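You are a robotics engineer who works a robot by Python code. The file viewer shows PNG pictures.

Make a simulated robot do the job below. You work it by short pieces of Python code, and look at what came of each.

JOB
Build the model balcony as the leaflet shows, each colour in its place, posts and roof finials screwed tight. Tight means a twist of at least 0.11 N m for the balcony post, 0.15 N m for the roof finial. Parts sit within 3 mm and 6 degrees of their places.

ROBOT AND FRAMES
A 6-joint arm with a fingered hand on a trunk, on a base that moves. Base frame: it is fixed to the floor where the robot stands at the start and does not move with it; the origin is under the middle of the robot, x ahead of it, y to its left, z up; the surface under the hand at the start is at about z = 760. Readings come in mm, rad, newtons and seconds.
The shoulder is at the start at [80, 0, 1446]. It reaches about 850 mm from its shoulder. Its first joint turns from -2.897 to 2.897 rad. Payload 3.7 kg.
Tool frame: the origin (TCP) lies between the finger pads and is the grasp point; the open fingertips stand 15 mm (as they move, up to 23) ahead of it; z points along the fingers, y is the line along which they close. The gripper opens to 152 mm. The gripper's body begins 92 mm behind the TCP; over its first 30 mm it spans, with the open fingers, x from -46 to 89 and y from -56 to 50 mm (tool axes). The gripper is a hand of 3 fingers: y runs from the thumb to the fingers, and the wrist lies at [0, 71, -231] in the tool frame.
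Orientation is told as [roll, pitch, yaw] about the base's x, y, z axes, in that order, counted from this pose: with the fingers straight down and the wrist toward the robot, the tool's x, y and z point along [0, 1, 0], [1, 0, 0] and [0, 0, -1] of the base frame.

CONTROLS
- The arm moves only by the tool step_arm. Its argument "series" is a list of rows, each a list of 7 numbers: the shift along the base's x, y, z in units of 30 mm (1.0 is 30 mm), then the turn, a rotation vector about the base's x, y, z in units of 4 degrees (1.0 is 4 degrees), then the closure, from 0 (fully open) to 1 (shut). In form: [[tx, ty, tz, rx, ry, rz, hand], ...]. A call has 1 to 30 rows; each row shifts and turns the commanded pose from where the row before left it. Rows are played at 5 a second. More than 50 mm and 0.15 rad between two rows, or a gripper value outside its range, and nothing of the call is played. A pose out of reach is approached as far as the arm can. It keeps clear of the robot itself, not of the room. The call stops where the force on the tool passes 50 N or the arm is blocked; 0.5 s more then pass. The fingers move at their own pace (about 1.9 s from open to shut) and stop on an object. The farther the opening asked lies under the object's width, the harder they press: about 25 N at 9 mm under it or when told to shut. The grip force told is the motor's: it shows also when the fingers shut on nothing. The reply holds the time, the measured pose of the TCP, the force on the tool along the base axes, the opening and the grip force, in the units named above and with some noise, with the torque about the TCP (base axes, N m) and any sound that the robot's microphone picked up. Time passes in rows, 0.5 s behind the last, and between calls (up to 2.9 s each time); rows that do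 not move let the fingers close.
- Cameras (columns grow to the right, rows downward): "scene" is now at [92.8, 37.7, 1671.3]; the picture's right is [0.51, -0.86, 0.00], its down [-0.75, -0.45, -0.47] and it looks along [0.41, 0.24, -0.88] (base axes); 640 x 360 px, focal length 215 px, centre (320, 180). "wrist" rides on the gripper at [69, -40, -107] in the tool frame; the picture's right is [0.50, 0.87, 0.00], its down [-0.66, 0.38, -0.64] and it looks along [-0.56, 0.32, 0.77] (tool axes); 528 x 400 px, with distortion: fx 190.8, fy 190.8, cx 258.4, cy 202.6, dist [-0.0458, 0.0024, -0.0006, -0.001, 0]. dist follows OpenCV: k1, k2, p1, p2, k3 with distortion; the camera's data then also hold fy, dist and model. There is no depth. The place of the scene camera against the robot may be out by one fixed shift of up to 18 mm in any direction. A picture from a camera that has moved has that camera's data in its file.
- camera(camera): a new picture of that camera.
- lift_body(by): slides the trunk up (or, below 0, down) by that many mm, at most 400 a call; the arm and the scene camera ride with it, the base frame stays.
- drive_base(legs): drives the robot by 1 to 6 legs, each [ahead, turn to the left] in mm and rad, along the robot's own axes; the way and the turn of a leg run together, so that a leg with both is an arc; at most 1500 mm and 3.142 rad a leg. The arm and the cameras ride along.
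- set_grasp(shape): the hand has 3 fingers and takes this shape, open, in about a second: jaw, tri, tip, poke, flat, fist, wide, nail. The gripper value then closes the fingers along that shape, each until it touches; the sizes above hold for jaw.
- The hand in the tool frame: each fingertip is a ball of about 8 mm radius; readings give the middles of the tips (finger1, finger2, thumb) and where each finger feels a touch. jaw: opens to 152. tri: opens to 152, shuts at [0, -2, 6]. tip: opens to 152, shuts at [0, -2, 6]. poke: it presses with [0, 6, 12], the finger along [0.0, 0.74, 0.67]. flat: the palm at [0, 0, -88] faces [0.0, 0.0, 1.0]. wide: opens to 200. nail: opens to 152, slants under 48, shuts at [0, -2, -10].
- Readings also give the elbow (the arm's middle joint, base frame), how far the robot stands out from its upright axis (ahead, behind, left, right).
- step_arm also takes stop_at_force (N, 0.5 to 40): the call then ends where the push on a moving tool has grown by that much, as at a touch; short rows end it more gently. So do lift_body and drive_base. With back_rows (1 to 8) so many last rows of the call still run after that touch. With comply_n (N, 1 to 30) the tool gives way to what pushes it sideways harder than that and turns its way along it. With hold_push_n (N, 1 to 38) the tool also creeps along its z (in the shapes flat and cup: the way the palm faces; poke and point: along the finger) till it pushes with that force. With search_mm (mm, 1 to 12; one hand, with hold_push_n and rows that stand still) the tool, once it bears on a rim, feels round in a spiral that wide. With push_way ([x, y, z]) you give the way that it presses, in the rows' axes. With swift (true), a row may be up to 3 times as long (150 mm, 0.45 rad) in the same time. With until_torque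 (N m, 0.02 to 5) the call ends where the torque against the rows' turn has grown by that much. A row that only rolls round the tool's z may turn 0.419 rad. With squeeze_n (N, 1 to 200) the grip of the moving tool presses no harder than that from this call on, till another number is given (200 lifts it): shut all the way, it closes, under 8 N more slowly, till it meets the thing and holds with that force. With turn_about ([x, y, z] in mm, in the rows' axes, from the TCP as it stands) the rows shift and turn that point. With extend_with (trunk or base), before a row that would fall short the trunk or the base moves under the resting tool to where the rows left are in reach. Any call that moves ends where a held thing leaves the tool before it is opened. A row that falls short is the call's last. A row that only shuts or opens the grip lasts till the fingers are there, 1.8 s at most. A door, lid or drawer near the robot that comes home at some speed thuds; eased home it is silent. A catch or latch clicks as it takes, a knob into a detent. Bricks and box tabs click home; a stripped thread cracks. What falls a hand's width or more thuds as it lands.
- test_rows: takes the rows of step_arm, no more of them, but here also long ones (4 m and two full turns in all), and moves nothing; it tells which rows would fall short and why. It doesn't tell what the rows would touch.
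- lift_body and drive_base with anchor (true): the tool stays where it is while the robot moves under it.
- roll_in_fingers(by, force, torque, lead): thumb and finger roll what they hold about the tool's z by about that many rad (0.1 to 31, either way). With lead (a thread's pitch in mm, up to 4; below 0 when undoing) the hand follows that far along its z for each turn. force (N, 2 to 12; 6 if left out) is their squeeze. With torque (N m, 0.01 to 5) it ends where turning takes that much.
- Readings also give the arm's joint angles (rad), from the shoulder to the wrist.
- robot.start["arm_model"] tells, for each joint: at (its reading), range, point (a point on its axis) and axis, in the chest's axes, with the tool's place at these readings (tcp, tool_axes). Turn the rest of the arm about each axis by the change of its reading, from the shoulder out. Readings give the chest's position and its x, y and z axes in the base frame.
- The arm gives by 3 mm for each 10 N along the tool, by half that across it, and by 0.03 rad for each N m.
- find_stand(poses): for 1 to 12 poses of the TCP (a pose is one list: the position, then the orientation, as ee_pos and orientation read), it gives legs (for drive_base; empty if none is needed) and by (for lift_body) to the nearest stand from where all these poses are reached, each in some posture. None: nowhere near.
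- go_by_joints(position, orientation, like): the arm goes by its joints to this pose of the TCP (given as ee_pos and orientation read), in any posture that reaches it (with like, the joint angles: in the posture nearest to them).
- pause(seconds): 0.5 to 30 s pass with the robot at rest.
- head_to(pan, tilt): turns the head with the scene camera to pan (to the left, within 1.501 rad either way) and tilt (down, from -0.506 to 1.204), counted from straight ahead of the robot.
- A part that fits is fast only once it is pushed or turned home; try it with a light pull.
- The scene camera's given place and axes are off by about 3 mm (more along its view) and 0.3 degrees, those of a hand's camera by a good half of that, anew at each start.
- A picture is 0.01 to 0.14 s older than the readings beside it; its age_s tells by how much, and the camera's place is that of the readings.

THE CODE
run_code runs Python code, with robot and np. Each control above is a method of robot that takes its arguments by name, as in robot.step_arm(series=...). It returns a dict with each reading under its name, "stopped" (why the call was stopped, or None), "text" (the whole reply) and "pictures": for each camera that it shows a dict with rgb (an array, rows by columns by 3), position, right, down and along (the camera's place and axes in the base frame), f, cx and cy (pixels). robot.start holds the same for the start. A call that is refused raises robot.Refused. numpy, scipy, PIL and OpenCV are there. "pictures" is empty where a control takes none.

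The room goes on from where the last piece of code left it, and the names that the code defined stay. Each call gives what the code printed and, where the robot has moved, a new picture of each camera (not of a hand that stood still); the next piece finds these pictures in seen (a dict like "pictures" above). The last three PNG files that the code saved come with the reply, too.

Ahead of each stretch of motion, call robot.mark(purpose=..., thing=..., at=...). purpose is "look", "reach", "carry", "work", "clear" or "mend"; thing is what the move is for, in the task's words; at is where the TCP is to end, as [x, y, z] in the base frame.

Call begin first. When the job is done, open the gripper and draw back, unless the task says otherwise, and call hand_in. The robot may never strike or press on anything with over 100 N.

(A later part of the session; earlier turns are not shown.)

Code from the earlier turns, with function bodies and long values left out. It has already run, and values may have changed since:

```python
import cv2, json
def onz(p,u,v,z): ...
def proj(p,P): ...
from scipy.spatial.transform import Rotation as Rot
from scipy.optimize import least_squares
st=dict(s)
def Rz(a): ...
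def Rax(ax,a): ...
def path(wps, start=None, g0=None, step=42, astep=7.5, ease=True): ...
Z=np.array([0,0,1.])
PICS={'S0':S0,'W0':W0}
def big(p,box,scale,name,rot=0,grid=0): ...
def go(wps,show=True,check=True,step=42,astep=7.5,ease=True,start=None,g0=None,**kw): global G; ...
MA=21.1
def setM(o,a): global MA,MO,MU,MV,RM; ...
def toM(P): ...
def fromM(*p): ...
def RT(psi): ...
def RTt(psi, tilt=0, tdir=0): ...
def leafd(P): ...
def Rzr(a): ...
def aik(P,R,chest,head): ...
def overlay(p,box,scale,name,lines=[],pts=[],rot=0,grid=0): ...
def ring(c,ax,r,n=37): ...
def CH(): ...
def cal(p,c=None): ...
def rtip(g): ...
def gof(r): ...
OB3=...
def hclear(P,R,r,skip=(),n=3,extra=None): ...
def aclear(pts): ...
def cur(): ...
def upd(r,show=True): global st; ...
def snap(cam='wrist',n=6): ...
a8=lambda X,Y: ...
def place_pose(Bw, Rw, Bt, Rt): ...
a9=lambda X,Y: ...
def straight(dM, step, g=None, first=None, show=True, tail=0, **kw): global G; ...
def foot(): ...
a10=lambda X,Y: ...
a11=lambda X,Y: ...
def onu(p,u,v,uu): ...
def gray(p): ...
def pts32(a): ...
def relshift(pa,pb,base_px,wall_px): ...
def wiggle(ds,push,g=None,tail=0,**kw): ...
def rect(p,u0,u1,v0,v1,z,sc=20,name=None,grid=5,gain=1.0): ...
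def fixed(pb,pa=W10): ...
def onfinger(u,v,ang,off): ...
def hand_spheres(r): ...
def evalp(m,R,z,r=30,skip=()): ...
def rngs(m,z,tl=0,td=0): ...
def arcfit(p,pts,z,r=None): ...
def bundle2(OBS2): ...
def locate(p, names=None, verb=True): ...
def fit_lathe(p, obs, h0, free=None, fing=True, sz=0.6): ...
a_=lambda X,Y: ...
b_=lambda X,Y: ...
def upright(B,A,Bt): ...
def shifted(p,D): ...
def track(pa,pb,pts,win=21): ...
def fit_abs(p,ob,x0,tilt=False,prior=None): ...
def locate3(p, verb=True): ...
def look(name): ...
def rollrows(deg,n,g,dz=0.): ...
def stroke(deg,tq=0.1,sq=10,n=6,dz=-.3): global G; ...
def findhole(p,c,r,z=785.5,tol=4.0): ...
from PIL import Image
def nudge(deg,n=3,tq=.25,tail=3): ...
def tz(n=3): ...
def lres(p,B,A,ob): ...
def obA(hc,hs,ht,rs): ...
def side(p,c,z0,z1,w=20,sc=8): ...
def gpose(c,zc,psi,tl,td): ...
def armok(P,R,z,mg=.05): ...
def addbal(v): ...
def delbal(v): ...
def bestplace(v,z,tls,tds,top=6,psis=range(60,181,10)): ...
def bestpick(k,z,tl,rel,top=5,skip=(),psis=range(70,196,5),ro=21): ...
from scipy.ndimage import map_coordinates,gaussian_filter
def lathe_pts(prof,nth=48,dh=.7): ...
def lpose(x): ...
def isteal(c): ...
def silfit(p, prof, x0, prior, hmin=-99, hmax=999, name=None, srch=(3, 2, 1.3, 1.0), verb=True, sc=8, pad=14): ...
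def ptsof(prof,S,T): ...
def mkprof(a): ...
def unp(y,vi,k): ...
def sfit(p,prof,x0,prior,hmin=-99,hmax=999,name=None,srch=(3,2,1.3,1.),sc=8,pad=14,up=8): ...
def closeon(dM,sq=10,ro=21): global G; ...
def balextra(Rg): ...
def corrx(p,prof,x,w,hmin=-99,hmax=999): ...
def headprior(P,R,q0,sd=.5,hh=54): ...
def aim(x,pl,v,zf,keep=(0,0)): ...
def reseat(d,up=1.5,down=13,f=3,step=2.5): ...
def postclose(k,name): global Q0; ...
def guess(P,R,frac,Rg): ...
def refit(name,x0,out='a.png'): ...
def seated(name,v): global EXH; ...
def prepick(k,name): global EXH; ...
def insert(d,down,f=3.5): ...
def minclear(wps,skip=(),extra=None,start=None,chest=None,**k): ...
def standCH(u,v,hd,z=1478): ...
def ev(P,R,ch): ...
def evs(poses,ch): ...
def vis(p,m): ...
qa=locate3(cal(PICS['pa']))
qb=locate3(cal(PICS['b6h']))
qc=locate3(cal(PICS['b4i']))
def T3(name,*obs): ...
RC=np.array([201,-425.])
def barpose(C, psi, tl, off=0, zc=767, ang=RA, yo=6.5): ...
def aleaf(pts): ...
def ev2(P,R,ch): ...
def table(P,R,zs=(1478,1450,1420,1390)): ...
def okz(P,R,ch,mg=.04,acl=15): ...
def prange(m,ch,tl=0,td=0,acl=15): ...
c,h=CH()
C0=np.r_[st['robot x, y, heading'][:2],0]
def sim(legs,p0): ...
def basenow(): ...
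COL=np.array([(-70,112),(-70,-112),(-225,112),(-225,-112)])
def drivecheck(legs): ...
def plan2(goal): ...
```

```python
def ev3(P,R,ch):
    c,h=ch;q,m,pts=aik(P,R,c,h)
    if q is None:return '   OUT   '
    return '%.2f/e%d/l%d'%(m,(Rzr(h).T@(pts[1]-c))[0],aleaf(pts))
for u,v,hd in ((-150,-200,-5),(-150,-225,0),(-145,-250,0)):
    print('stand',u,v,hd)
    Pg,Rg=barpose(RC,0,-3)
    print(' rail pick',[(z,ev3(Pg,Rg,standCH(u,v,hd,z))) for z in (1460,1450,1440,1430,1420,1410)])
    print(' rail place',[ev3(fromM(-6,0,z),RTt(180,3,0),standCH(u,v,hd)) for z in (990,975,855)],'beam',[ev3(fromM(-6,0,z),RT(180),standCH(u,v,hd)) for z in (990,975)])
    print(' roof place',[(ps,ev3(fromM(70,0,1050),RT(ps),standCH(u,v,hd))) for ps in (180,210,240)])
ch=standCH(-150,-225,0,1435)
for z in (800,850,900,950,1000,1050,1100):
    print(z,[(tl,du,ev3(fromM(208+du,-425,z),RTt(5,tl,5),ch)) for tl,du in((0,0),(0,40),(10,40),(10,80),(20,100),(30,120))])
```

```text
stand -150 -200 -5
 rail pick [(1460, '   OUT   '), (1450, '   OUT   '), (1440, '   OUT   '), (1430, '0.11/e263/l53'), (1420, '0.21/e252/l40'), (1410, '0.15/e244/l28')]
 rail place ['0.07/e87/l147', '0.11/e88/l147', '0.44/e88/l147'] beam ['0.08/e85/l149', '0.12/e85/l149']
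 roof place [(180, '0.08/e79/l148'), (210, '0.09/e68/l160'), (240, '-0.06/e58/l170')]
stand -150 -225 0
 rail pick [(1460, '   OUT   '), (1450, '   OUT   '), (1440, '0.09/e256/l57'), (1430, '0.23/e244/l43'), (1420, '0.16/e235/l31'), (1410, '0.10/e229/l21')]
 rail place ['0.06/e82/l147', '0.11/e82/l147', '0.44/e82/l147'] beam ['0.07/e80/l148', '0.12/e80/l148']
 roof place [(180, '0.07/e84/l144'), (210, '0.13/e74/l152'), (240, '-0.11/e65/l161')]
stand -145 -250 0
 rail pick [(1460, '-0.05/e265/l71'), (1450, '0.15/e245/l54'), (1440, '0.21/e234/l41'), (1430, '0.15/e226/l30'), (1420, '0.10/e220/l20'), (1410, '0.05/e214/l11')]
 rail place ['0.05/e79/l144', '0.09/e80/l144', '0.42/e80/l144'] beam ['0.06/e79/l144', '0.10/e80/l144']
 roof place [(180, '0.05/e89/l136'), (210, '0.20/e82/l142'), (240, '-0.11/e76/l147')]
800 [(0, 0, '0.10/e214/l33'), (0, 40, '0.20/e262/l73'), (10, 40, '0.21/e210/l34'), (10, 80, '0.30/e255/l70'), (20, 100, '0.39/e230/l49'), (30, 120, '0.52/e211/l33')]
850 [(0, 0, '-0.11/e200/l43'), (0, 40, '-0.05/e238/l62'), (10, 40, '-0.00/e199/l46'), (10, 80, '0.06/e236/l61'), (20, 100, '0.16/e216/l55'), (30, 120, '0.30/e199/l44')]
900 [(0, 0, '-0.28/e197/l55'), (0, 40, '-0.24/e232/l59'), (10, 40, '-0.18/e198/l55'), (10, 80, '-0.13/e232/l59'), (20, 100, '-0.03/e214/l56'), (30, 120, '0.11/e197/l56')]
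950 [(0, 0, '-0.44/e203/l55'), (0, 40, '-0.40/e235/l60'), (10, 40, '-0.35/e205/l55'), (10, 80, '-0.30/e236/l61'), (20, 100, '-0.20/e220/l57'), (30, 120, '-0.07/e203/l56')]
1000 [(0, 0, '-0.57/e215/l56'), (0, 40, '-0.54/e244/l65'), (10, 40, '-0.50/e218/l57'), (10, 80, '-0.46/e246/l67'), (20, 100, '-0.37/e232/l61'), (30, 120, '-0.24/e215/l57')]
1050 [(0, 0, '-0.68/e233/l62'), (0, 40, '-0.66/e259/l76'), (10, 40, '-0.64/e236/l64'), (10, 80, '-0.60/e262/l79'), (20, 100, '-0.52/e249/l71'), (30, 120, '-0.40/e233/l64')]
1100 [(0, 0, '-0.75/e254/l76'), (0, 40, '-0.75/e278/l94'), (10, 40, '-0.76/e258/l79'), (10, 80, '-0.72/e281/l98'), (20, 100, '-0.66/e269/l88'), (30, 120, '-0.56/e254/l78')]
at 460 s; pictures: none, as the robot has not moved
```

```python
import time
def pack(skip=()):
    Bx=[o for k,o in OB3.items() if o[0]=='b' and k not in skip];Cy=[o for k,o in OB3.items() if o[0]=='c' and k not in skip]
    return (np.array([o[1] for o in Bx],float),np.array([o[2] for o in Bx],float),np.radians([o[3] for o in Bx]),np.array([o[1] for o in Cy],float),np.array([o[2:5] for o in Cy],float))
def sdf(M,W,pk):
    bc,bh,ba,cc,cp=pk;d=M[:,None]-bc;co,si=np.cos(ba),np.sin(ba)
    d=np.abs(np.stack([d[...,0]*co+d[...,1]*si,-d[...,0]*si+d[...,1]*co,d[...,2]],-1))-bh
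    db=(np.sqrt((np.maximum(d,0)**2).sum(-1))+np.minimum(d.max(-1),0)).min(1)
    dr=np.sqrt(((M[:,None,:2]-cc)**2).sum(-1))-cp[:,0];dz=np.maximum(M[:,None,2]-cp[:,2],cp[:,1]-M[:,None,2])
    dc=(np.hypot(np.maximum(dr,0),np.maximum(dz,0))+np.minimum(np.maximum(dr,dz),0)).min(1)
    return np.minimum(np.minimum(db,dc),leafd(W))
def Rof(y): 
    t=np.hypot(y[4],y[5]);return RTt(y[3],t,np.degrees(np.arctan2(y[5],y[4])))
def yof(P,R,near=90):
    z=R[:,2]@RM;t=np.degrees(np.arccos(np.clip(-z[2],-1,1)));td=np.degrees(np.arctan2(z[1],z[0]))
    R0_=Rax(Rz(MA+td)[:,1],-t).T@R;yv=R0_[:,1]@RM;ps=np.degrees(np.arctan2(yv[1],yv[0]));ps+=360*round((near-ps)/360)
    return np.r_[toM(P),ps,t*np.cos(np.radians(td)),t*np.sin(np.radians(td))]
def optpath(Y,ch,r=20,extra=None,skip=(),cl=25,acl=40,mg=.10,ends=(6,6),ramp=60,free_end=None,sub=3,it=40,tw=.25):
    Y=np.array(Y,float);pk=pack(skip);S,_=hand_spheres(r);S=S[[i for i in range(len(S)) if i<42 or i%2==0 or i>=len(S)-8]]
    if extra is not None:S=np.vstack([S,extra])
    c,h=ch;H=Rzr(h);n=len(Y);wt=np.array([1,1,1,5.,5,5])/45;t=np.linspace(0,1,10)[:,None]
    def seg(a,b):
        out=[]
        for s in np.arange(sub)/sub+.5/sub:
            y=a+(b-a)*s;P=fromM(y[:3]);R=Rof(y);q,m,pts=aik(P,R,c,h)
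            W=P+S[:,:3]@R.T;d=sdf(toM(W),W,pk)-S[:,3]
            need=min(cl,ends[0]+(cl-ends[0])*np.linalg.norm(y[:3]-Y[0,:3])/ramp,ends[1]+(cl-ends[1])*np.linalg.norm(y[:3]-Y[-1,:3])/ramp)
            out+=[np.sqrt((np.maximum(need-d,0)**2).sum()+1e-9)*.5,max(mg-m,0)*120]
            if q is None:out+=[0,0];continue
            A=np.vstack([pts[0]+(pts[1]-pts[0])*t[5:],pts[1]+(pts[2]-pts[1])*t]);da=sdf(toM(A),A,pk)-np.r_[[58]*5,[43]*10]
            out+=[np.sqrt((np.maximum(acl-da,0)**2).sum()+1e-9)*.4,max(20-(H.T@(pts[1]-c))[0],0)*.5]
        return np.r_[out,(b-a)*wt*.6]
    def full(x): return np.vstack([Y[0],x.reshape(-1,6),Y[-1]])
    def sm(Z_): return np.r_[(np.diff(Z_,2,0)*wt*.8).ravel(),(Z_[1:-1,4:]*tw/10).ravel()]
    def f(x):
        Z_=full(x);return np.r_[np.concatenate([seg(Z_[i],Z_[i+1]) for i in range(n-1)]),sm(Z_)]
    def jac(x):
        Z_=full(x);base=[seg(Z_[i],Z_[i+1]) for i in range(n-1)];L=len(base[0]);s0=sm(Z_);J=np.zeros((L*(n-1)+len(s0),len(x)))
        for i in range(1,n-1):
            for k in range(6):
                e=.5 if k<3 else .15;Z2=Z_.copy();Z2[i,k]+=e;j=(i-1)*6+k
                for s in(i-1,i):J[s*L:(s+1)*L,j]=(seg(Z2[s],Z2[s+1])-base[s])/e
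                J[L*(n-1):,j]=(sm(Z2)-s0)/e
        return J
    t0=time.time();o=least_squares(f,Y[1:-1].ravel(),jac,x_scale=np.tile([20,20,20,5,5,5],n-2),max_nfev=it)
    print('cost %.1f in %.0f s'%(o.cost,time.time()-t0));return full(o.x)
def dens(Y,n):
    Y=np.array(Y,float);d=np.r_[0,np.cumsum(np.linalg.norm(np.diff(Y,axis=0)*[1,1,1,5,5,5],axis=1))];s=np.linspace(0,d[-1],n)
    return np.array([np.interp(s,d,Y[:,k]) for k in range(6)]).T
def wpsof(Y,g): return [(fromM(y[:3]),Rof(y),g if np.isscalar(g) else g[i]) for i,y in enumerate(Y)]
def rep(wps,ch,start,skip=(),extra=None,every=1,**k):
    c,h=ch;pp=path(wps,start=start,**k);q0=None
    for i,(p_,r_,g_) in enumerate(pp):
        q,m,pts=aik(p_,r_,c,h);dq=0 if q0 is None or q is None else np.abs(q-q0).max();q0=q
        if i%every and i<len(pp)-1 and m>.05 and dq<.3:continue
        print(i,np.round(yof(p_,r_)).astype(int).tolist(),'lim %.2f dq %.2f'%(m,dq),'' if q is None else 'e%d %s'%((Rzr(h).T@(pts[1]-c))[0],aclear(pts)),hclear(p_,r_,max(12,rtip(g_)),skip,2,extra))
ST2=(-150,-215,-3);ch=standCH(*ST2)
Pg,Rg=barpose(RC,0,-3);yg=yof(Pg+[0,0,42],Rg,0);print(yg,[(z,ev3(Pg,Rg,standCH(*ST2,z))) for z in (1445,1440,1435,1430)])
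Y=dens([[290,-330,1085,100,30,-20],[330,-400,1000,50,35,-5],[300,-420,900,10,22,0],yg],8)
Ya=optpath(Y,ch,r=32,ends=(25,8))
rep(wpsof(Ya[1:],gof(32)),ch,wpsof(Ya[:1],0)[0][:2],g0=gof(32))
```

```text
[ 207.8 -424.4  815.     4.7   -3.    -0.2] [(1445, '-0.11/e280/l73'), (1440, '0.04/e266/l61'), (1435, '0.13/e258/l53'), (1430, '0.19/e252/l46')]
cost 5.2 in 14 s
0 [291, -334, 1077, 96, 28, -19] lim 0.38 dq 0.00 e91 (126, 'leaf') [(113, 'room', 'f1_2'), (117, 'leaf', 'f0_1')]
1 [291, -342, 1062, 90, 26, -17] lim 0.41 dq 0.07 e105 (119, 'leaf') [(109, 'room', 'f1_1'), (116, 'leaf', 'f0_1')]
2 [292, -350, 1047, 84, 23, -14] lim 0.35 dq 0.06 e119 (114, 'leaf') [(105, 'leaf', 'cam'), (105, 'room', 'f1_1')]
3 [292, -358, 1031, 77, 21, -13] lim 0.29 dq 0.07 e133 (108, 'leaf') [(93, 'leaf', 'cam'), (102, 'room', 'f1_1')]
4 [291, -366, 1014, 70, 18, -10] lim 0.24 dq 0.08 e145 (102, 'leaf') [(82, 'leaf', 'cam'), (101, 'room', 'f1_1')]
5 [288, -374, 996, 64, 16, -9] lim 0.19 dq 0.09 e156 (97, 'leaf') [(72, 'leaf', 'cam'), (102, 'room', 'f1_1')]
6 [285, -382, 978, 57, 14, -7] lim 0.15 dq 0.10 e167 (93, 'leaf') [(62, 'leaf', 'cam'), (104, 'room', 'f1_1')]
7 [281, -390, 958, 50, 12, -6] lim 0.13 dq 0.11 e178 (91, 'leaf') [(55, 'leaf', 'cam'), (108, 'wedge9', 'cam')]
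8 [274, -397, 936, 43, 10, -5] lim 0.11 dq 0.11 e186 (90, 'leaf') [(49, 'leaf', 'cam'), (95, 'wedge9', 'cam')]
9 [266, -404, 915, 36, 7, -4] lim 0.10 dq 0.12 e195 (89, 'leaf') [(46, 'leaf', 'cam'), (84, 'wedge9', 'cam')]
10 [255, -409, 893, 29, 5, -3] lim 0.10 dq 0.13 e204 (87, 'leaf') [(45, 'leaf', 'cam'), (74, 'wedge9', 'cam')]
11 [243, -414, 871, 22, 3, -2] lim 0.12 dq 0.15 e214 (84, 'leaf') [(49, 'leaf', 'cam'), (61, 'wedge6', 'f2_1')]
12 [229, -419, 848, 15, 1, -1] lim 0.15 dq 0.18 e226 (82, 'leaf') [(42, 'wedge5', 'f2_1'), (45, 'wedge4', 'f2_1')]
13 [215, -423, 825, 8, -2, -1] lim 0.23 dq 0.24 e245 (83, 'leaf') [(24, 'wedge4', 'f2_1'), (28, 'wedge3', 'f2_1')]
14 [208, -424, 815, 5, -3, 0] lim 0.11 dq 0.17 e259 (86, 'leaf') [(17, 'wedge4', 'f2_1'), (18, 'wedge3', 'f2_1')]
at 460 s; pictures: none, as the robot has not moved
```

```python
def ride(y,frm,to):
    # pose y (model frame) with the base at frm -> where it is with the base at to; headings in rad
    d=to[2]-frm[2];Rz2=np.array([[np.cos(d),-np.sin(d)],[np.sin(d),np.cos(d)]])
    return np.r_[np.array(to[:2])+Rz2@(y[:2]-np.array(frm[:2])),y[2],y[3]+np.degrees(d),Rz2@y[4:]]
legs=plan2(ST2);T=drivecheck(legs);print(legs)
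y0=ride(np.array([290,-335,1085,98,28,-19.]),T[-1],T[0]);print(y0)
c,h=CH();worst=[]
for t_ in T[::2]:
    y=ride(y0,T[0],t_);P_,R_=fromM(y[:3]),Rof(y);q,m,pts=aik(P_,R_,fromM(t_[0],t_[1],c[2]),np.radians(MA)+t_[2])
    worst.append((hclear(P_,R_,32,(),1)[0],aclear(pts)))
print(min(w[0] for w in worst),min(w[1] for w in worst))
P,R=cur();yc=yof(P,R,120)
Y=dens([yc+[0,0,40,0,0,0],[10,-45,960,120,5,0],[50,-10,1050,118,22,-8],y0],6)
Yr=optpath(Y,CH(),r=22,ends=(15,25))
wps=[(P+[0,0,40],R,gof(18.5))]+wpsof(Yr[1:],[gof(r_) for r_ in (20,24,28,32,32)])
rep(wps,CH(),None)
```

```text
end [-150. -215.] -3.0 column-table min 47 end 91 leg 59
[[0, -2.0078486178184343], [362.24539138721997, 1.72956442222462]]
[ 112.2   43.6 1085.   113.9   32.1  -10.6]
(34, 'leaf', 'f0_2') (120, 'leaf')
cost 2.0 in 1 s
0 [2, -53, 868, 120, 0, 0] lim 0.79 dq 0.00 e57 (146, 'postL') [(6, 'b-54p', 'f0_2'), (11, 'b-18p', 'f1_2')]
1 [10, -46, 904, 120, 2, -1] lim 0.65 dq 0.14 e54 (167, 'postL') [(34, 'b-54p', 'f0_2'), (36, 'postR', 'f2_1')]
2 [31, -27, 937, 119, 6, -2] lim 0.56 dq 0.10 e58 (180, 'postL') [(40, 'shR', 'f2_2'), (52, 'shL', 'f1_2')]
3 [50, -11, 971, 117, 11, -4] lim 0.48 dq 0.09 e65 (196, 'postL') [(46, 'wall', 'f1_2'), (64, 'shL', 'f1_2')]
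4 [68, 5, 1005, 116, 16, -5] lim 0.41 dq 0.09 e74 (209, 'postL') [(47, 'wall', 'f1_2'), (86, 'wsL', 'f1_1')]
5 [87, 21, 1038, 115, 22, -7] lim 0.36 dq 0.10 e83 (219, 'postL') [(71, 'wall', 'f1_2'), (85, 'wsL', 'f1_2')]
6 [104, 37, 1071, 114, 29, -10] lim 0.33 dq 0.11 e93 (225, 'postL') [(92, 'wall', 'f0_2'), (98, 'wsL', 'f1_2')]
7 [112, 44, 1085, 114, 32, -11] lim 0.32 dq 0.05 e98 (226, 'postL') [(101, 'wall', 'f0_2'), (107, 'wsL', 'f1_2')]
at 460 s; pictures: none, as the robot has not moved
```

```python
r=go(wps)
PICS['rise']=snap()
if r and not r['stopped']:
    robot.mark(purpose='reach',thing='handrail',at=Pg.round().tolist())
    r=upd(robot.drive_base(legs=legs))
    print(basenow(),np.degrees(basenow()[2]),st['chest position'])
    PICS['d2']=snap();PICS['S6']=snap('scene')
    Image.fromarray(PICS['d2']['rgb']).resize((1056,800),Image.LANCZOS).save('a.png')
    Image.fromarray(PICS['rise']['rgb']).resize((1056,800),Image.LANCZOS).save('b.png')
```

```text
t 461.9 M [ 111.2   44.5 1084.6] F [-0.2  0.6  0.6] T [0.03, -0.02, 0.02] w 45.7 gf 0.2 stop: None
    fingertips: [[28.3, 15.8, 5.2], [-28.4, 15.8, 6.9], [0.0, -32.0, 7.6]]
t 471.2 M [ 285.8 -341.5 1084.9] F [-0.2 -0.3 -0.7] T [0.0, 0.03, 0.02] w 45.7 gf 0.0 stop: None
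    fingertips: [[28.3, 15.8, 5.2], [-28.4, 15.8, 6.9], [0.0, -32.0, 7.6]] | cut short: leg 2
(np.float64(-152.3613727310235), np.float64(-215.1019316195722), np.float64(-0.0610756819660172)) -3.49937880753606 [442.9, -119.1, 1468.0]
at 471 s; pictures: scene, wrist, a.png, b.png
```

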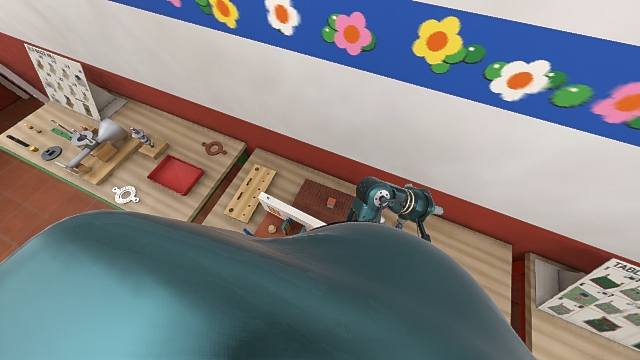

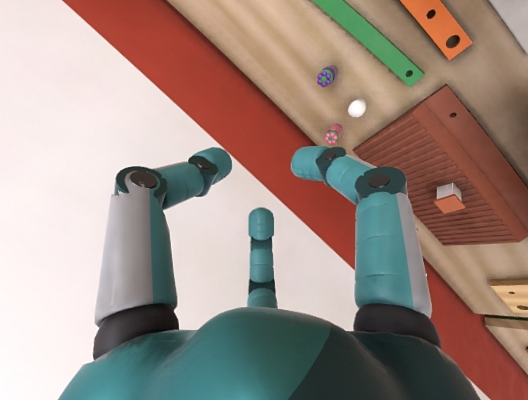

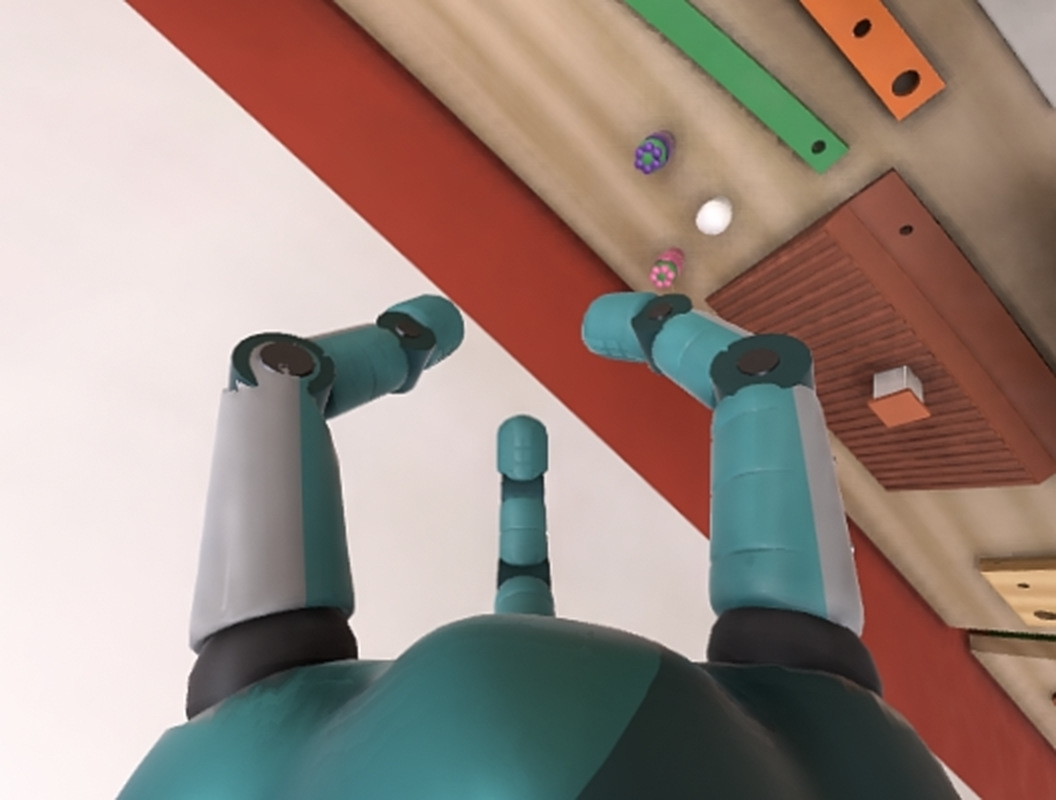

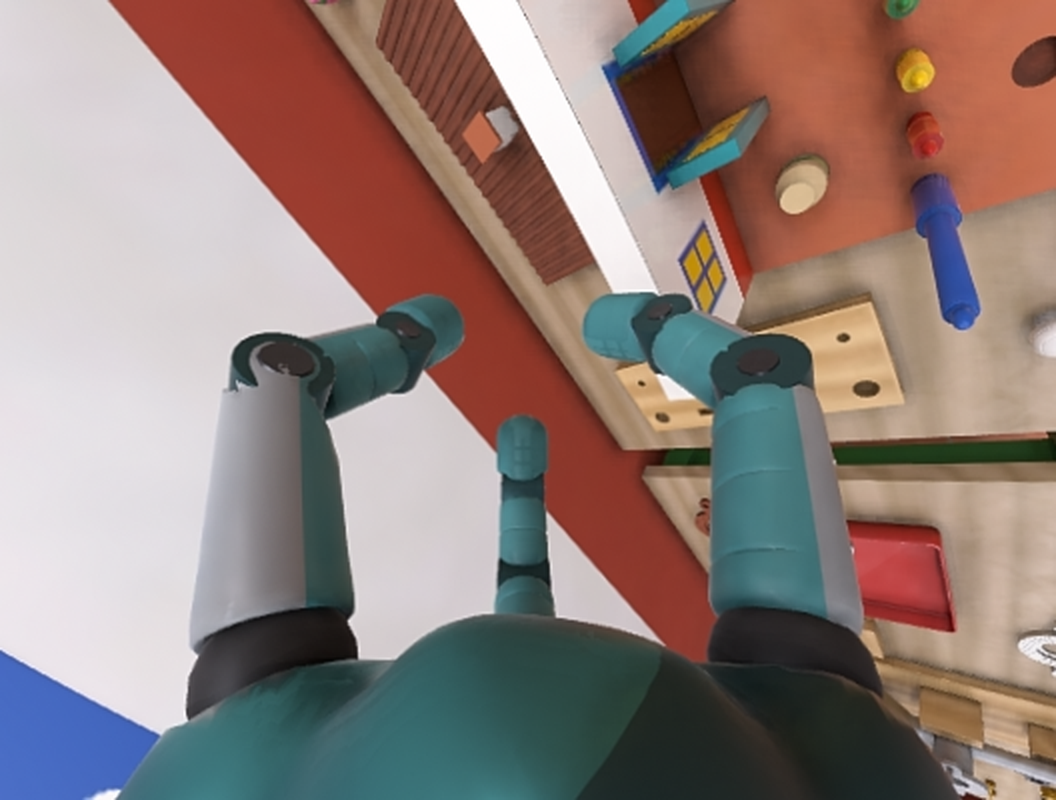

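```python
print(r['text'])
p=cal(PICS['d2'])
big(p,(300,0,480,130),6,'a.png',0,10)
big(p,(390,80,528,250),6,'b.png',0,10)
```

```text
time_s: 471.2
ee_pos: [897.0, -83.2, 1084.2]
orientation: [-0.461, 0.381, 1.97]
force: [-0.1, -0.4, -0.7]
ft_torque: [-0.01, 0.03, 0.02]
gripper_width: 45.7
grasp_force: 0.0
shape: tip
fingertips: [[28.3, 15.8, 5.2], [-28.4, 15.8, 6.9], [0.0, -32.0, 7.6]]
joint angles: [-0.122, -0.049, 0.0, 2.251, -1.035, -1.548, -1.817]
elbow: [538.1, -87.6, 1124.1]
trunk travel left (down, up): [-828.0, 12.0]
robot x, y, heading: [443.0, -120.1, 0.303]
stands out: [489.0, 268.0, 304.0, 304.0]
chest position: [442.9, -119.1, 1468.0]
chest axes: [[0.9548, 0.2974, -0.0009], [-0.2974, 0.9548, -0.0002], [0.0008, 0.0004, 1.0]]
head pan, tilt: [0.541, 1.077]
cut short: leg 2
at 471 s; pictures: a.png, b.png
```

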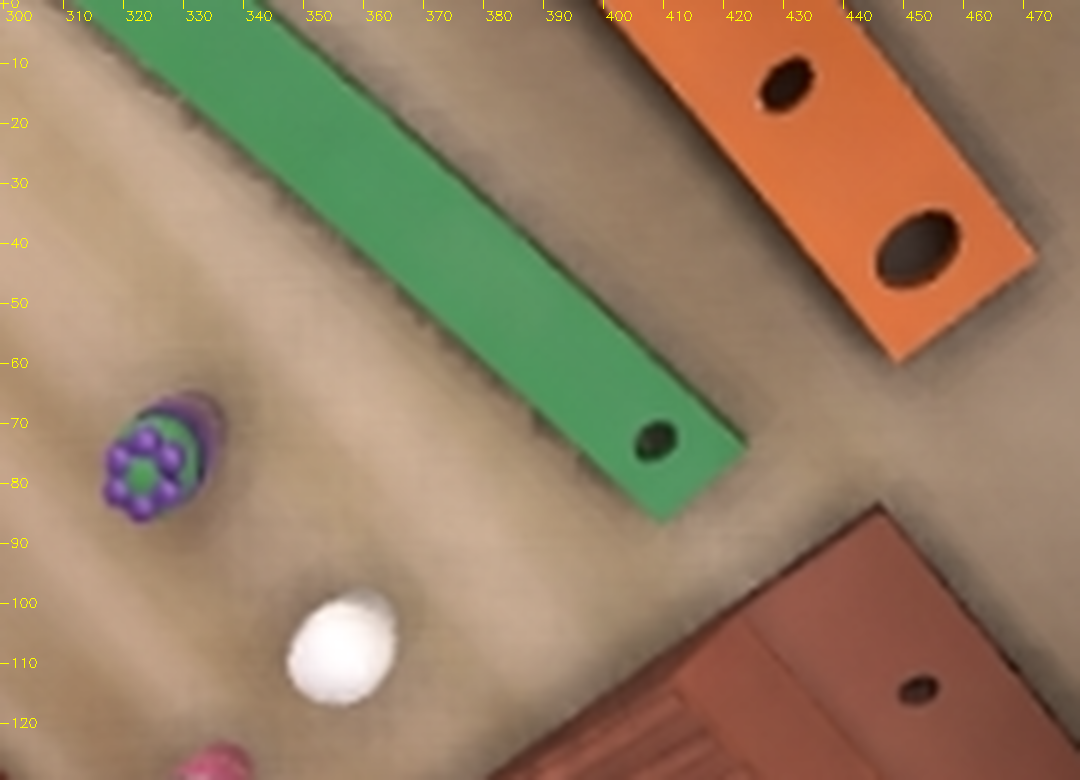

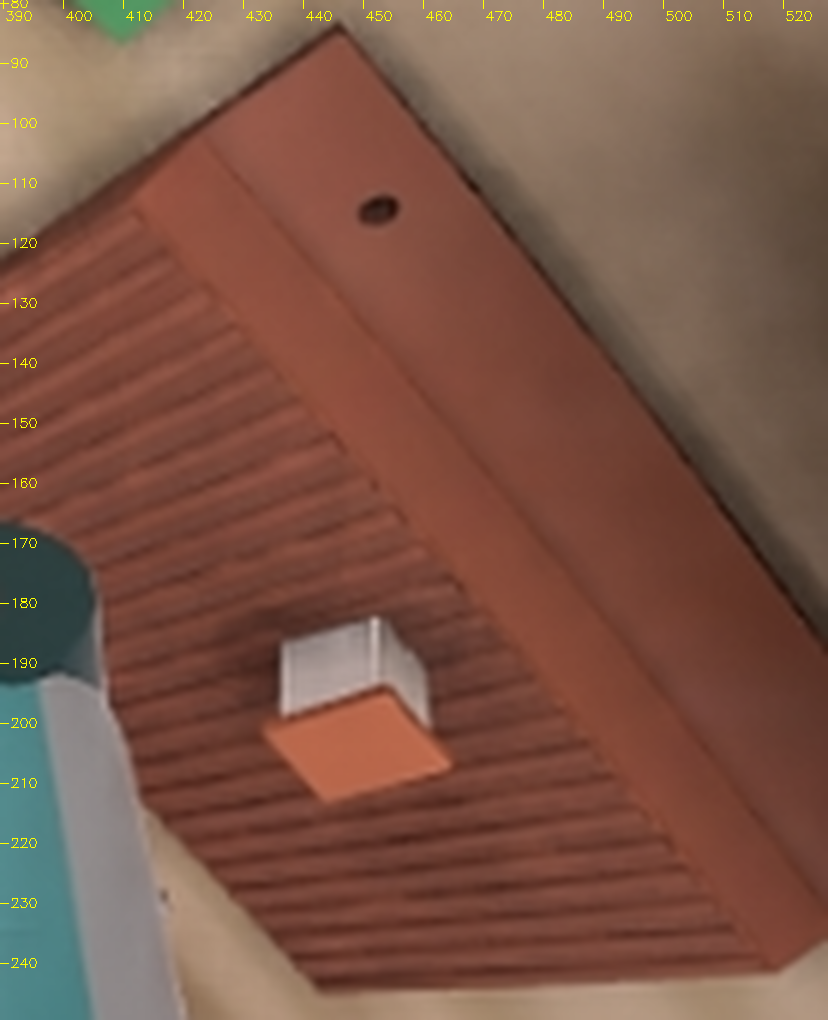

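```python
T3('rail hole',(p,452.3,41),(qa,226.7,250.2),(qb,61.3,18.5))
T3('rail far corner',(p,449,60),(qb,65,41.5),(qc,19.5,178))
T3('rail bal hole',(p,430.7,13.6),(qa,208.3,256.4))
T3('beam hole',(p,408.8,73),(qa,239.3,264.3),(qb,33.8,40),(qc,11.3,194.5))
T3('beam far',(p,410,86.5),(qb,40,59.5),(qc,27.5,203))
T3('roof corner',(p,445.7,85),(qb,73.5,74.7),(qc,47,194.5))
T3('roof hole',(p,452.6,114.4),(qb,87.5,115.3))
T3('roof fold',(p,422.5,102),(qb,58.5,86.8))
T3('roof ridge',(p,411,113),(qb,40,92.5))
pr=cal(PICS['rise'])
big(pr,(220,40,275,95),16,'a.png',0,5)
for nm,pts,z in (('rail',[(449,60),(472.5,42.5),(452.3,41),(430.7,13.6),(401,1),(441.5,1)],769),('beam',[(410,86.5),(423.5,74.5),(408.8,73),(315,1),(339,1)],768)):
    print(nm,[toM(onz(p,*x,z))[:2] for x in pts])
```

```text
rail hole [ 188.3 -289.1  768.6] [0.7, 0.8, 0.3]
rail far corner [ 199.9 -271.1  768.1] [1.3, 0.1, 1.2]
rail bal hole [ 190.7 -333.9  768.9] [0.7, 0.7]
beam hole [ 242.2 -289.9  768.5] [1.1, 0.2, 0.5, 1.2]
beam far [ 250.6 -271.5  767.7] [0.9, 0.6, 1.0]
roof corner [ 216.9 -242.2  765.1] [0.7, 0.4, 0.6]
roof hole [ 228.4 -196.4  766.7] [0.3, 0.3]
roof fold [ 249.5 -238.9  766.3] [0.7, 0.7]
roof ridge [ 266.2 -237.7  780.4] [0.8, 0.8]
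rail [array([ 200.7, -270.4]), array([ 174.7, -271.7]), array([ 188.7, -288.6]), array([ 191.2, -333.4]), array([ 206.4, -370.9]), array([ 177.7, -336.1])]
beam [array([ 251.1, -270.8]), array([ 230.5, -274.1]), array([ 243. , -288.9]), array([ 278.4, -463.5]), array([ 256.5, -434.6])]
at 471 s; pictures: a.png
```

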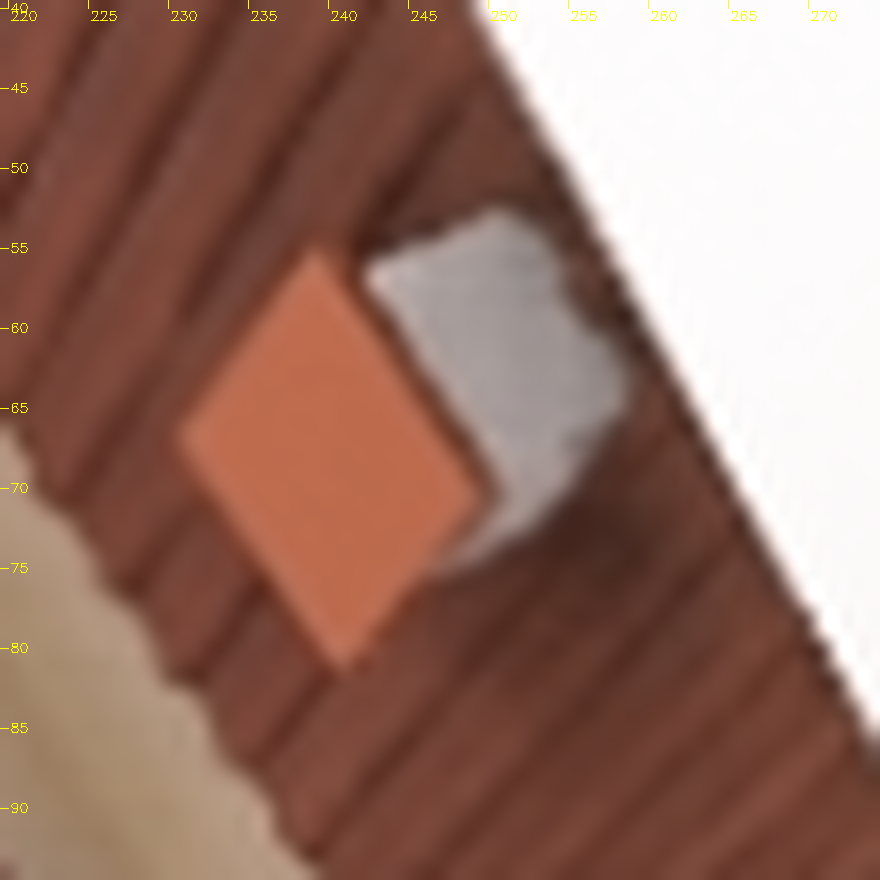

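```python
RA=3.2;RC=np.array([196,-423.2]);BA_=8.1;BC=np.array([261.4,-422.7])
OB3['rail']=('b',(*RC,764),(13,152,5),RA);OB3['beam']=('b',(*BC,763.7),(10.5,152,4.7),BA_)
c,h=CH()
def chz(z): 
    c,h=CH();return np.r_[c[:2],z],h
for psi,off in((0,0),(0,18),(300,0),(300,18),(300,36)):
    P_,R_=barpose(RC,psi,0,off,767,RA)
    print(psi,off,hclear(P_,R_,33,('table','plate','rail'),3));print('    ',[(z,ev3(P_,R_,chz(z))) for z in (1470,1460,1455,1450,1445,1440,1435)])
print([ev3(fromM(6,v,z),RT(ps),chz(1478)) for ps in(300,180) for v in (0,18) for z in (975,853)])
```

```text
0 0 [(-1, 'wedge2', 'f2_1'), (1, 'wedge1', 'f2_1'), (4, 'wedge3', 'f2_1')]
     [(1470, '   OUT   '), (1460, '-0.10/e272/l66'), (1455, '0.04/e257/l56'), (1450, '0.13/e249/l49'), (1445, '0.20/e243/l43'), (1440, '0.26/e238/l37'), (1435, '0.24/e233/l32')]
0 18 [(-1, 'wedge2', 'f2_1'), (1, 'wedge1', 'f2_1'), (5, 'wedge0', 'f2_1')]
     [(1470, '   OUT   '), (1460, '0.11/e249/l52'), (1455, '0.18/e242/l46'), (1450, '0.24/e236/l40'), (1445, '0.26/e231/l35'), (1440, '0.23/e227/l30'), (1435, '0.20/e224/l26')]
300 0 [(11, 'beam', 'f0_2'), (13, 'wedge1', 'f1_1'), (14, 'wedge0', 'f1_1')]
     [(1470, '   OUT   '), (1460, '-0.15/e254/l35'), (1455, '0.03/e238/l27'), (1450, '0.12/e231/l22'), (1445, '0.19/e225/l19'), (1440, '0.20/e220/l15'), (1435, '0.17/e216/l11')]
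300 18 [(10, 'beam', 'f0_2'), (13, 'wedge1', 'f1_1'), (14, 'wedge0', 'f1_1')]
     [(1470, '-0.11/e249/l35'), (1460, '0.13/e227/l23'), (1455, '0.20/e221/l19'), (1450, '0.23/e216/l15'), (1445, '0.19/e212/l12'), (1440, '0.16/e208/l8'), (1435, '0.13/e205/l5')]
300 36 [(9, 'beam', 'f0_2'), (14, 'wedge1', 'f1_1'), (15, 'wedge0', 'f1_1')]
     [(1470, '0.13/e224/l24'), (1460, '0.26/e213/l17'), (1455, '0.22/e208/l13'), (1450, '0.19/e205/l10'), (1445, '0.16/e201/l7'), (1440, '0.13/e198/l4'), (1435, '0.11/e195/l0')]
['0.33/e47/l167', '0.77/e46/l121', '0.37/e57/l165', '0.80/e55/l127', '0.16/e80/l152', '0.51/e80/l153', '0.15/e80/l150', '0.51/e80/l150']
at 471 s; pictures: none, as the robot has not moved
```

```python
Pg,Rg=barpose(RC,0,-1,0,767,RA,10);print(toM(Pg),hclear(Pg,Rg,34,('table','plate'),4),[(z,ev3(Pg,Rg,chz(z))) for z in (1450,1446,1442)])
DZ=1446-CH()[0][2];P,R=cur();ys=yof(P+[0,0,DZ],R,90);yg=yof(Pg+[0,0,42],Rg,0);print(DZ,ys,yg,ev3(Pg+[0,0,42],Rg,chz(1446)))
Y=dens([ys,[291,-366,995,70,18,-10],[266,-404,895,36,7,-4],yg],7)
Ya=optpath(Y,chz(1446),r=34,ends=(25,10),mg=.09)
wps=wpsof(Ya[1:],gof(34));rep(wps,chz(1446),(P+[0,0,DZ],R))
```

```text
[ 206.1 -422.6  773. ] [(2, 'rail', 'f2_2'), (3, 'wedge2', 'f2_1'), (4, 'wedge1', 'f2_1'), (8, 'wedge0', 'f2_1')] [(1450, '-0.00/e266/l62'), (1446, '0.08/e258/l55'), (1442, '0.14/e252/l49')]
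-22.0 [ 285.8 -341.5 1062.9   97.2   27.7  -19.2] [ 206.1 -422.6  815.     3.2   -1.    -0.1] 0.08/e224/l47
cost 5.5 in 2 s
0 [284, -346, 1051, 94, 26, -18] lim 0.35 dq 0.00 e102 (98, 'leaf') [(103, 'leaf', 'f0_1'), (118, 'room', 'f1_1')]
1 [280, -353, 1029, 88, 23, -16] lim 0.37 dq 0.06 e110 (91, 'leaf') [(87, 'leaf', 'cam'), (117, 'room', 'f1_1')]
2 [276, -361, 1007, 81, 20, -14] lim 0.32 dq 0.07 e118 (85, 'leaf') [(68, 'leaf', 'cam'), (117, 'room', 'f1_1')]
3 [273, -369, 985, 75, 18, -12] lim 0.28 dq 0.08 e127 (77, 'leaf') [(52, 'leaf', 'cam'), (114, 'wedge9', 'cam')]
4 [269, -377, 963, 68, 15, -10] lim 0.24 dq 0.09 e137 (71, 'leaf') [(39, 'leaf', 'cam'), (97, 'wedge9', 'cam')]
5 [264, -384, 940, 62, 13, -9] lim 0.21 dq 0.10 e147 (64, 'leaf') [(31, 'leaf', 'cam'), (81, 'wedge9', 'cam')]
6 [260, -392, 918, 55, 11, -7] lim 0.19 dq 0.11 e157 (58, 'leaf') [(27, 'leaf', 'cam'), (68, 'wedge9', 'cam')]
7 [255, -399, 897, 48, 9, -6] lim 0.17 dq 0.12 e168 (53, 'leaf') [(28, 'leaf', 'cam'), (58, 'wedge9', 'cam')]
8 [250, -406, 877, 41, 7, -5] lim 0.16 dq 0.12 e180 (50, 'leaf') [(37, 'leaf', 'cam'), (52, 'wedge9', 'cam')]
9 [244, -412, 858, 34, 5, -4] lim 0.15 dq 0.12 e191 (48, 'leaf') [(45, 'leaf', 'cam'), (49, 'wedge8', 'cam')]
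10 [238, -418, 841, 27, 4, -3] lim 0.16 dq 0.13 e203 (47, 'leaf') [(47, 'wedge7', 'cam'), (47, 'wedge8', 'cam')]
11 [230, -422, 828, 20, 2, -2] lim 0.15 dq 0.11 e213 (48, 'leaf') [(38, 'wedge4', 'f2_1'), (40, 'wedge3', 'f2_1')]
12 [222, -423, 820, 13, 1, -1] lim 0.13 dq 0.10 e220 (49, 'leaf') [(28, 'wedge4', 'f2_1'), (29, 'wedge3', 'f2_1')]
13 [211, -423, 816, 6, 0, 0] lim 0.10 dq 0.09 e224 (49, 'leaf') [(18, 'wedge3', 'f2_1'), (18, 'wedge4', 'f2_1')]
14 [206, -423, 815, 3, -1, 0] lim 0.08 dq 0.04 e224 (48, 'leaf') [(13, 'wedge4', 'f2_1'), (14, 'wedge3', 'f2_1')]
at 471 s; pictures: none, as the robot has not moved
```

```python
Ya=optpath(Ya,chz(1446),r=34,ends=(25,10),mg=.09,cl=38)
wps=wpsof(Ya[1:],gof(34));rep(wps,chz(1446),(P+[0,0,DZ],R),every=3)
r=upd(robot.lift_body(by=DZ));print(st['chest position'])
r=go(wps,astep=8.2)
print(st['chest position'],st['joint angles'])
PICS['rh']=snap();p=cal(PICS['rh'])
Image.fromarray(p['rgb']).resize((1320,1000),Image.LANCZOS).save('a.png')
```

```text
cost 5.6 in 11 s
0 [285, -346, 1051, 94, 26, -18] lim 0.36 dq 0.00 e103 (98, 'leaf') [(103, 'leaf', 'f0_1'), (117, 'room', 'f1_1')]
3 [278, -370, 986, 75, 17, -12] lim 0.27 dq 0.09 e135 (76, 'leaf') [(58, 'leaf', 'cam'), (112, 'room', 'f1_1')]
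6 [270, -393, 922, 55, 10, -7] lim 0.17 dq 0.11 e170 (60, 'leaf') [(38, 'leaf', 'cam'), (80, 'wedge9', 'cam')]
9 [254, -414, 862, 35, 5, -3] lim 0.14 dq 0.12 e204 (54, 'leaf') [(52, 'leaf', 'cam'), (61, 'wedge8', 'cam')]
12 [225, -424, 822, 13, 1, -1] lim 0.13 dq 0.10 e226 (53, 'leaf') [(32, 'wedge4', 'f2_1'), (33, 'wedge3', 'f2_1')]
14 [206, -423, 815, 3, -1, 0] lim 0.08 dq 0.04 e224 (48, 'leaf') [(13, 'wedge4', 'f2_1'), (14, 'wedge3', 'f2_1')]
t 472.2 M [ 284.1 -341.  1062.9] F [0.  0.  0.5] T [0.01, -0.01, -0.01] w 45.7 gf 0.0 stop: None
    fingertips: [[28.3, 15.8, 5.2], [-28.4, 15.8, 6.9], [0.0, -32.0, 7.6]]
[442.6, -119.0, 1446.2]
t 475.3 M [ 206.5 -422.3  814.4] F [-0.1 -0.5  0.4] T [0.01, -0.01, 0.0] w 49.8 gf 0.1 stop: None
    fingertips: [[29.9, 17.4, 7.1], [-29.8, 16.9, 6.7], [0.1, -34.4, 7.1]]
[442.8, -119.0, 1446.2] [0.456, 0.389, 0.0, 0.934, -0.387, -1.93, -0.597]
at 475 s; pictures: scene, wrist, a.png
```

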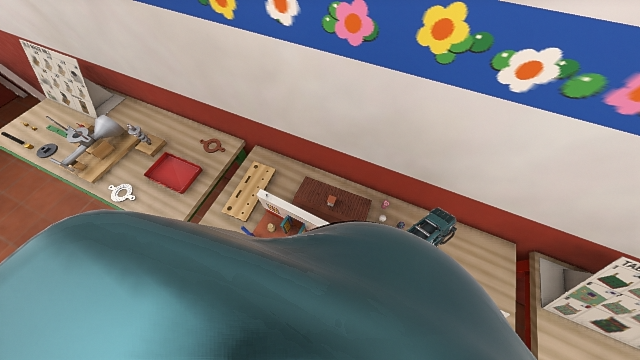

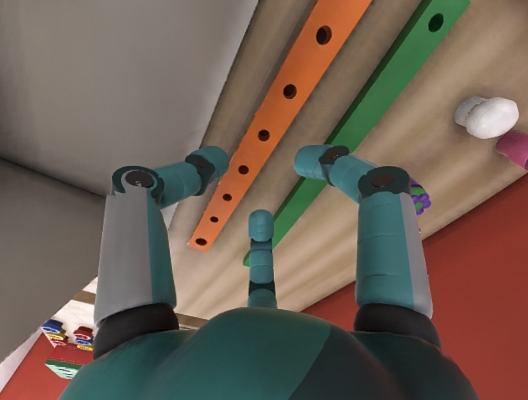

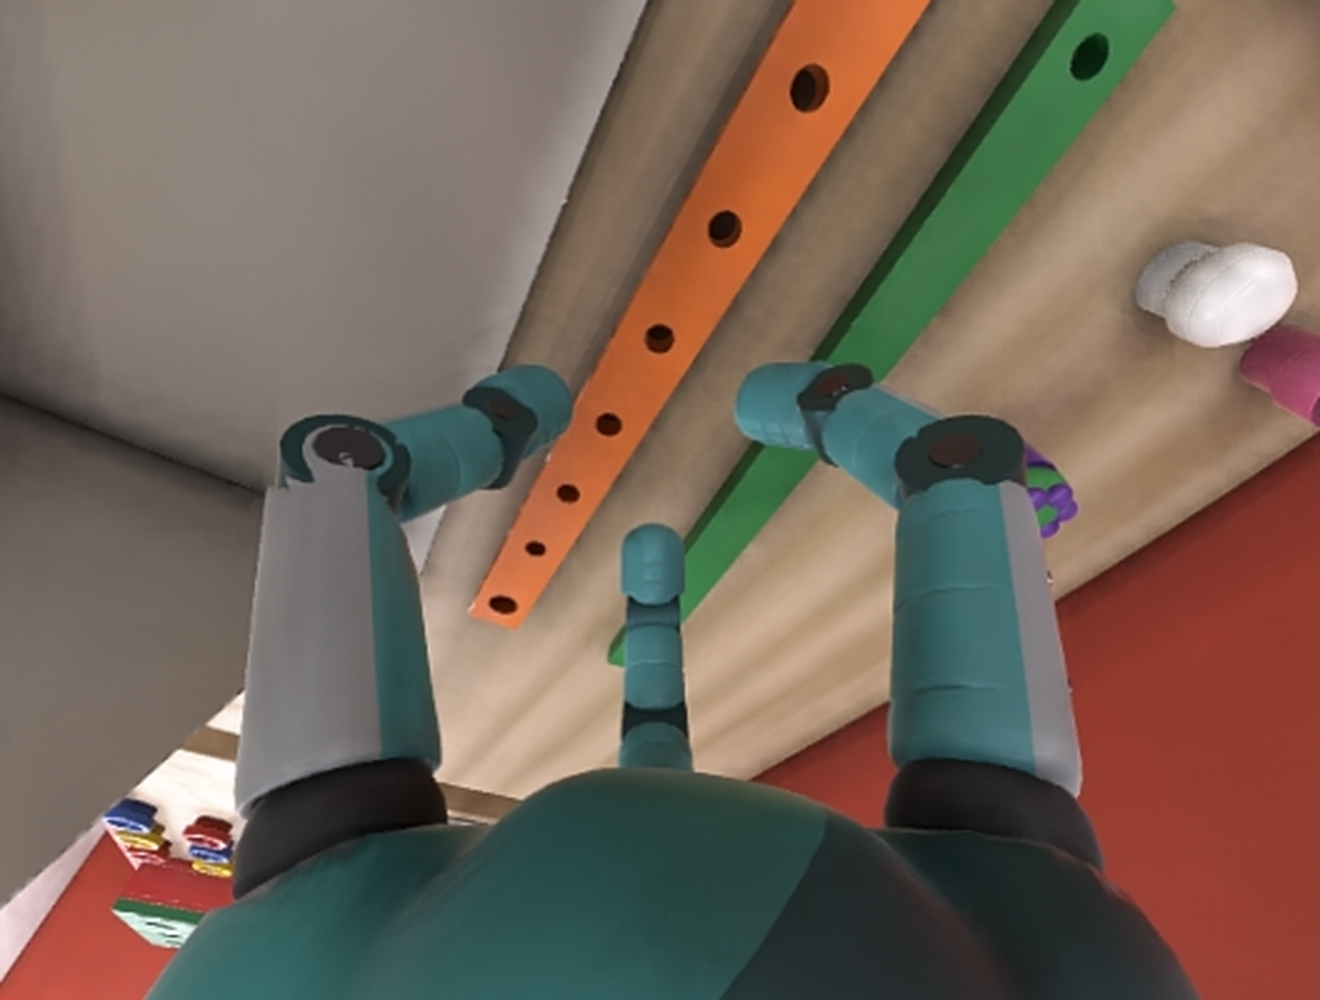

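```python
HV=np.array([134.6,90,54,18,-18,-54,-90,-134.6]);HR=np.array([7,4.3,4.3,4.3,4.3,4.3,4.3,7])
def bpose(x): return fromM(x[:3]),RM@Rot.from_euler('ZYX',x[3:6],degrees=True).as_matrix()   # yaw, roll about length (y), pitch about x
def edgefind(p,c,N,w,inside=None):
    raw=p['rgb'].astype(float);sam=lambda pts:np.stack([map_coordinates(raw[...,k],[pts[...,1],pts[...,0]],order=1,mode='nearest') for k in range(3)],-1)
    s=np.arange(-w,w+.01,.1);pts=c[:,None]+s[None,:,None]*N[:,None];g=np.linalg.norm(sam(pts+.6*N[:,None])-sam(pts-.6*N[:,None]),axis=-1)/110
    g=gaussian_filter(g,(0,2.5));j=(g*np.exp(-(s/w)**2/4)).argmax(1);tg=c+s[j][:,None]*N;H,W=raw.shape[:2]
    ok=(j>0)&(j<len(s)-1)&(g[np.arange(len(c)),j]>.1)&(c[:,0]>3)&(c[:,0]<W-4)&(c[:,1]>3)&(c[:,1]<H-4)
    if inside is not None: ok&=inside(sam(tg-1.5*N))&inside(sam(c-(1.2+w*.6)*N))&~isteal(sam(tg+2*N))
    return tg,ok
isor=lambda c:(c[...,0]>1.65*c[...,1])&(c[...,0]>2.6*c[...,2])&(c[...,0]>70)
isgr=lambda c:(c[...,1]>1.25*c[...,0])&(c[...,1]>1.2*c[...,2])
def railpts(hv=HV,hr=HR,hw=13,hl=152,sides=True):
    Q=[];D=[];K=[]
    for i,(v,r_) in enumerate(zip(hv,hr)):
        for t in np.linspace(0,2*np.pi,20,endpoint=False):n=np.array([np.cos(t),np.sin(t),0]);Q.append([0,v,0]+r_*n);D.append([-n[1],n[0],0]);K.append(i)
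    if sides:
        for v in np.arange(-hl+4,hl,6):Q+=[[hw,v,0],[-hw,v,0]];D+=[[0,-1,0],[0,1,0]];K+=[-1,-2]
        for u in np.arange(-hw+3,hw-2,3):Q+=[[u,hl,0],[u,-hl,0]];D+=[[1,0,0],[-1,0,0]];K+=[-3,-4]
    return np.array(Q,float),np.array(D,float),np.array(K)
def flatfit(p,model,x0,prior,inside,srch=(4,2.5,1.5,1),name=None,sc=3,box=None):
    Q,D,K=model;x=np.array(x0,float)
    for w in srch:
        B,Rr=bpose(x);X=B+Q@Rr.T;fr=((X-p['position'])@p['along'])>.45*np.linalg.norm(X-p['position'],axis=1);c=np.nan_to_num(proj(p,X));T=np.nan_to_num(proj(p,X+.3*D@Rr.T))-c;T/=np.linalg.norm(T,axis=1)[:,None]+1e-9
        N=np.c_[T[:,1],-T[:,0]];tg,ok=edgefind(p,c,N,w,inside);ok&=fr
        def f(x):
            B,Rr=bpose(x);return np.r_[((proj(p,B+Q[ok]@Rr.T)-tg[ok])*N[ok]).sum(1)/.6,prior(x)]
        ol=least_squares(f,x,loss='soft_l1',f_scale=.6);x=ol.x
    sd=np.sqrt(np.diag(np.linalg.inv(ol.jac.T@ol.jac)));rs_=ol.fun[:ok.sum()]*.6
    print('pose',np.round(x,2).tolist(),'n',ok.sum(),'rms %.2f'%rs_.std(),'sd',np.round(sd,2).tolist(),'prior',np.round(ol.fun[ok.sum():],1).tolist())
    print('  mean res by part',{int(k):(int((K[ok]==k).sum()),round(float(rs_[K[ok]==k].mean()),2)) for k in np.unique(K[ok])})
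    if name:
        B,Rr=bpose(x);e=np.nan_to_num(proj(p,B+Q@Rr.T));bx=box or (max(0,int(e[ok,0].min())-20),max(0,int(e[ok,1].min())-20),min(528,int(e[ok,0].max())+20),min(400,int(e[ok,1].max())+20))
        a=np.ascontiguousarray(cv2.resize(p['rgb'][bx[1]:bx[3],bx[0]:bx[2]],None,fx=sc,fy=sc,interpolation=cv2.INTER_LANCZOS4))
        for k,pt in enumerate(e):
            if fr[k]:cv2.circle(a,tuple(np.round((pt-bx[:2]+.5)*sc-.5).astype(int).tolist()),1,(0,255,0) if ok[k] else (0,0,255),-1)
        Image.fromarray(a).save(name)
    return x
for uv in [(323.6,35),(289.6,91.3),(263.5,135.3),(243.3,169.4),(227,197),(214,219),(201,241.7)]:print(toM(onz(p,*uv,769)))
RM_=railpts()
xr=flatfit(p,RM_,[*RC,769,RA,0,0],lambda x:np.r_[(x[2]-769)/2,x[4:]/.3],isor,name='a.png',sc=4)
print('plate edge',[toM(onz(p,*uv,760)) for uv in((258,1),(226,80),(201,142),(169,228))])
for z in(800,850,900,950):print(z,toM(onz(p,105,197,z)),toM(onz(p,0,157,z)))
big(p,(100,0,280,240),4,'b.png',0,20)
```

```text
[ 190.5 -329.   769. ]
[ 192.5 -365.   769. ]
[ 194.7 -401.2  769. ]
[ 196.8 -436.9  769. ]
[ 198.9 -473.2  769. ]
[ 200.9 -509.   769. ]
[ 203.9 -554.7  769. ]
pose [195.42, -418.9, 769.77, 3.32, -0.06, 0.07] n 171 rms 0.25 sd [0.08, 0.11, 0.27, 0.06, 0.32, 0.17] prior [0.4, -0.2, 0.2]
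  mean res by part {-4: (1, 0.1), -2: (23, -0.11), -1: (44, 0.0), 1: (20, 0.52), 2: (20, 0.35), 3: (20, 0.29), 4: (20, 0.22), 5: (13, 0.21), 6: (4, 0.02), 7: (6, 0.05)}
plate edge [array([ 148. , -337.1,  760. ]), array([ 151.3, -384.8,  760. ]), array([ 154.3, -438.4,  760. ]), array([ 162.6, -564.1,  760. ])]
800 [ 106.2 -505.5  800. ] [  30.1 -510.2  800. ]
850 [ 129.8 -443.5  850. ] [  85.3 -446.2  850. ]
900 [ 153.3 -381.5  900. ] [ 140.5 -382.3  900. ]
950 [ 176.9 -319.4  950. ] [ 195.7 -318.3  950. ]
at 475 s; pictures: a.png, b.png
```

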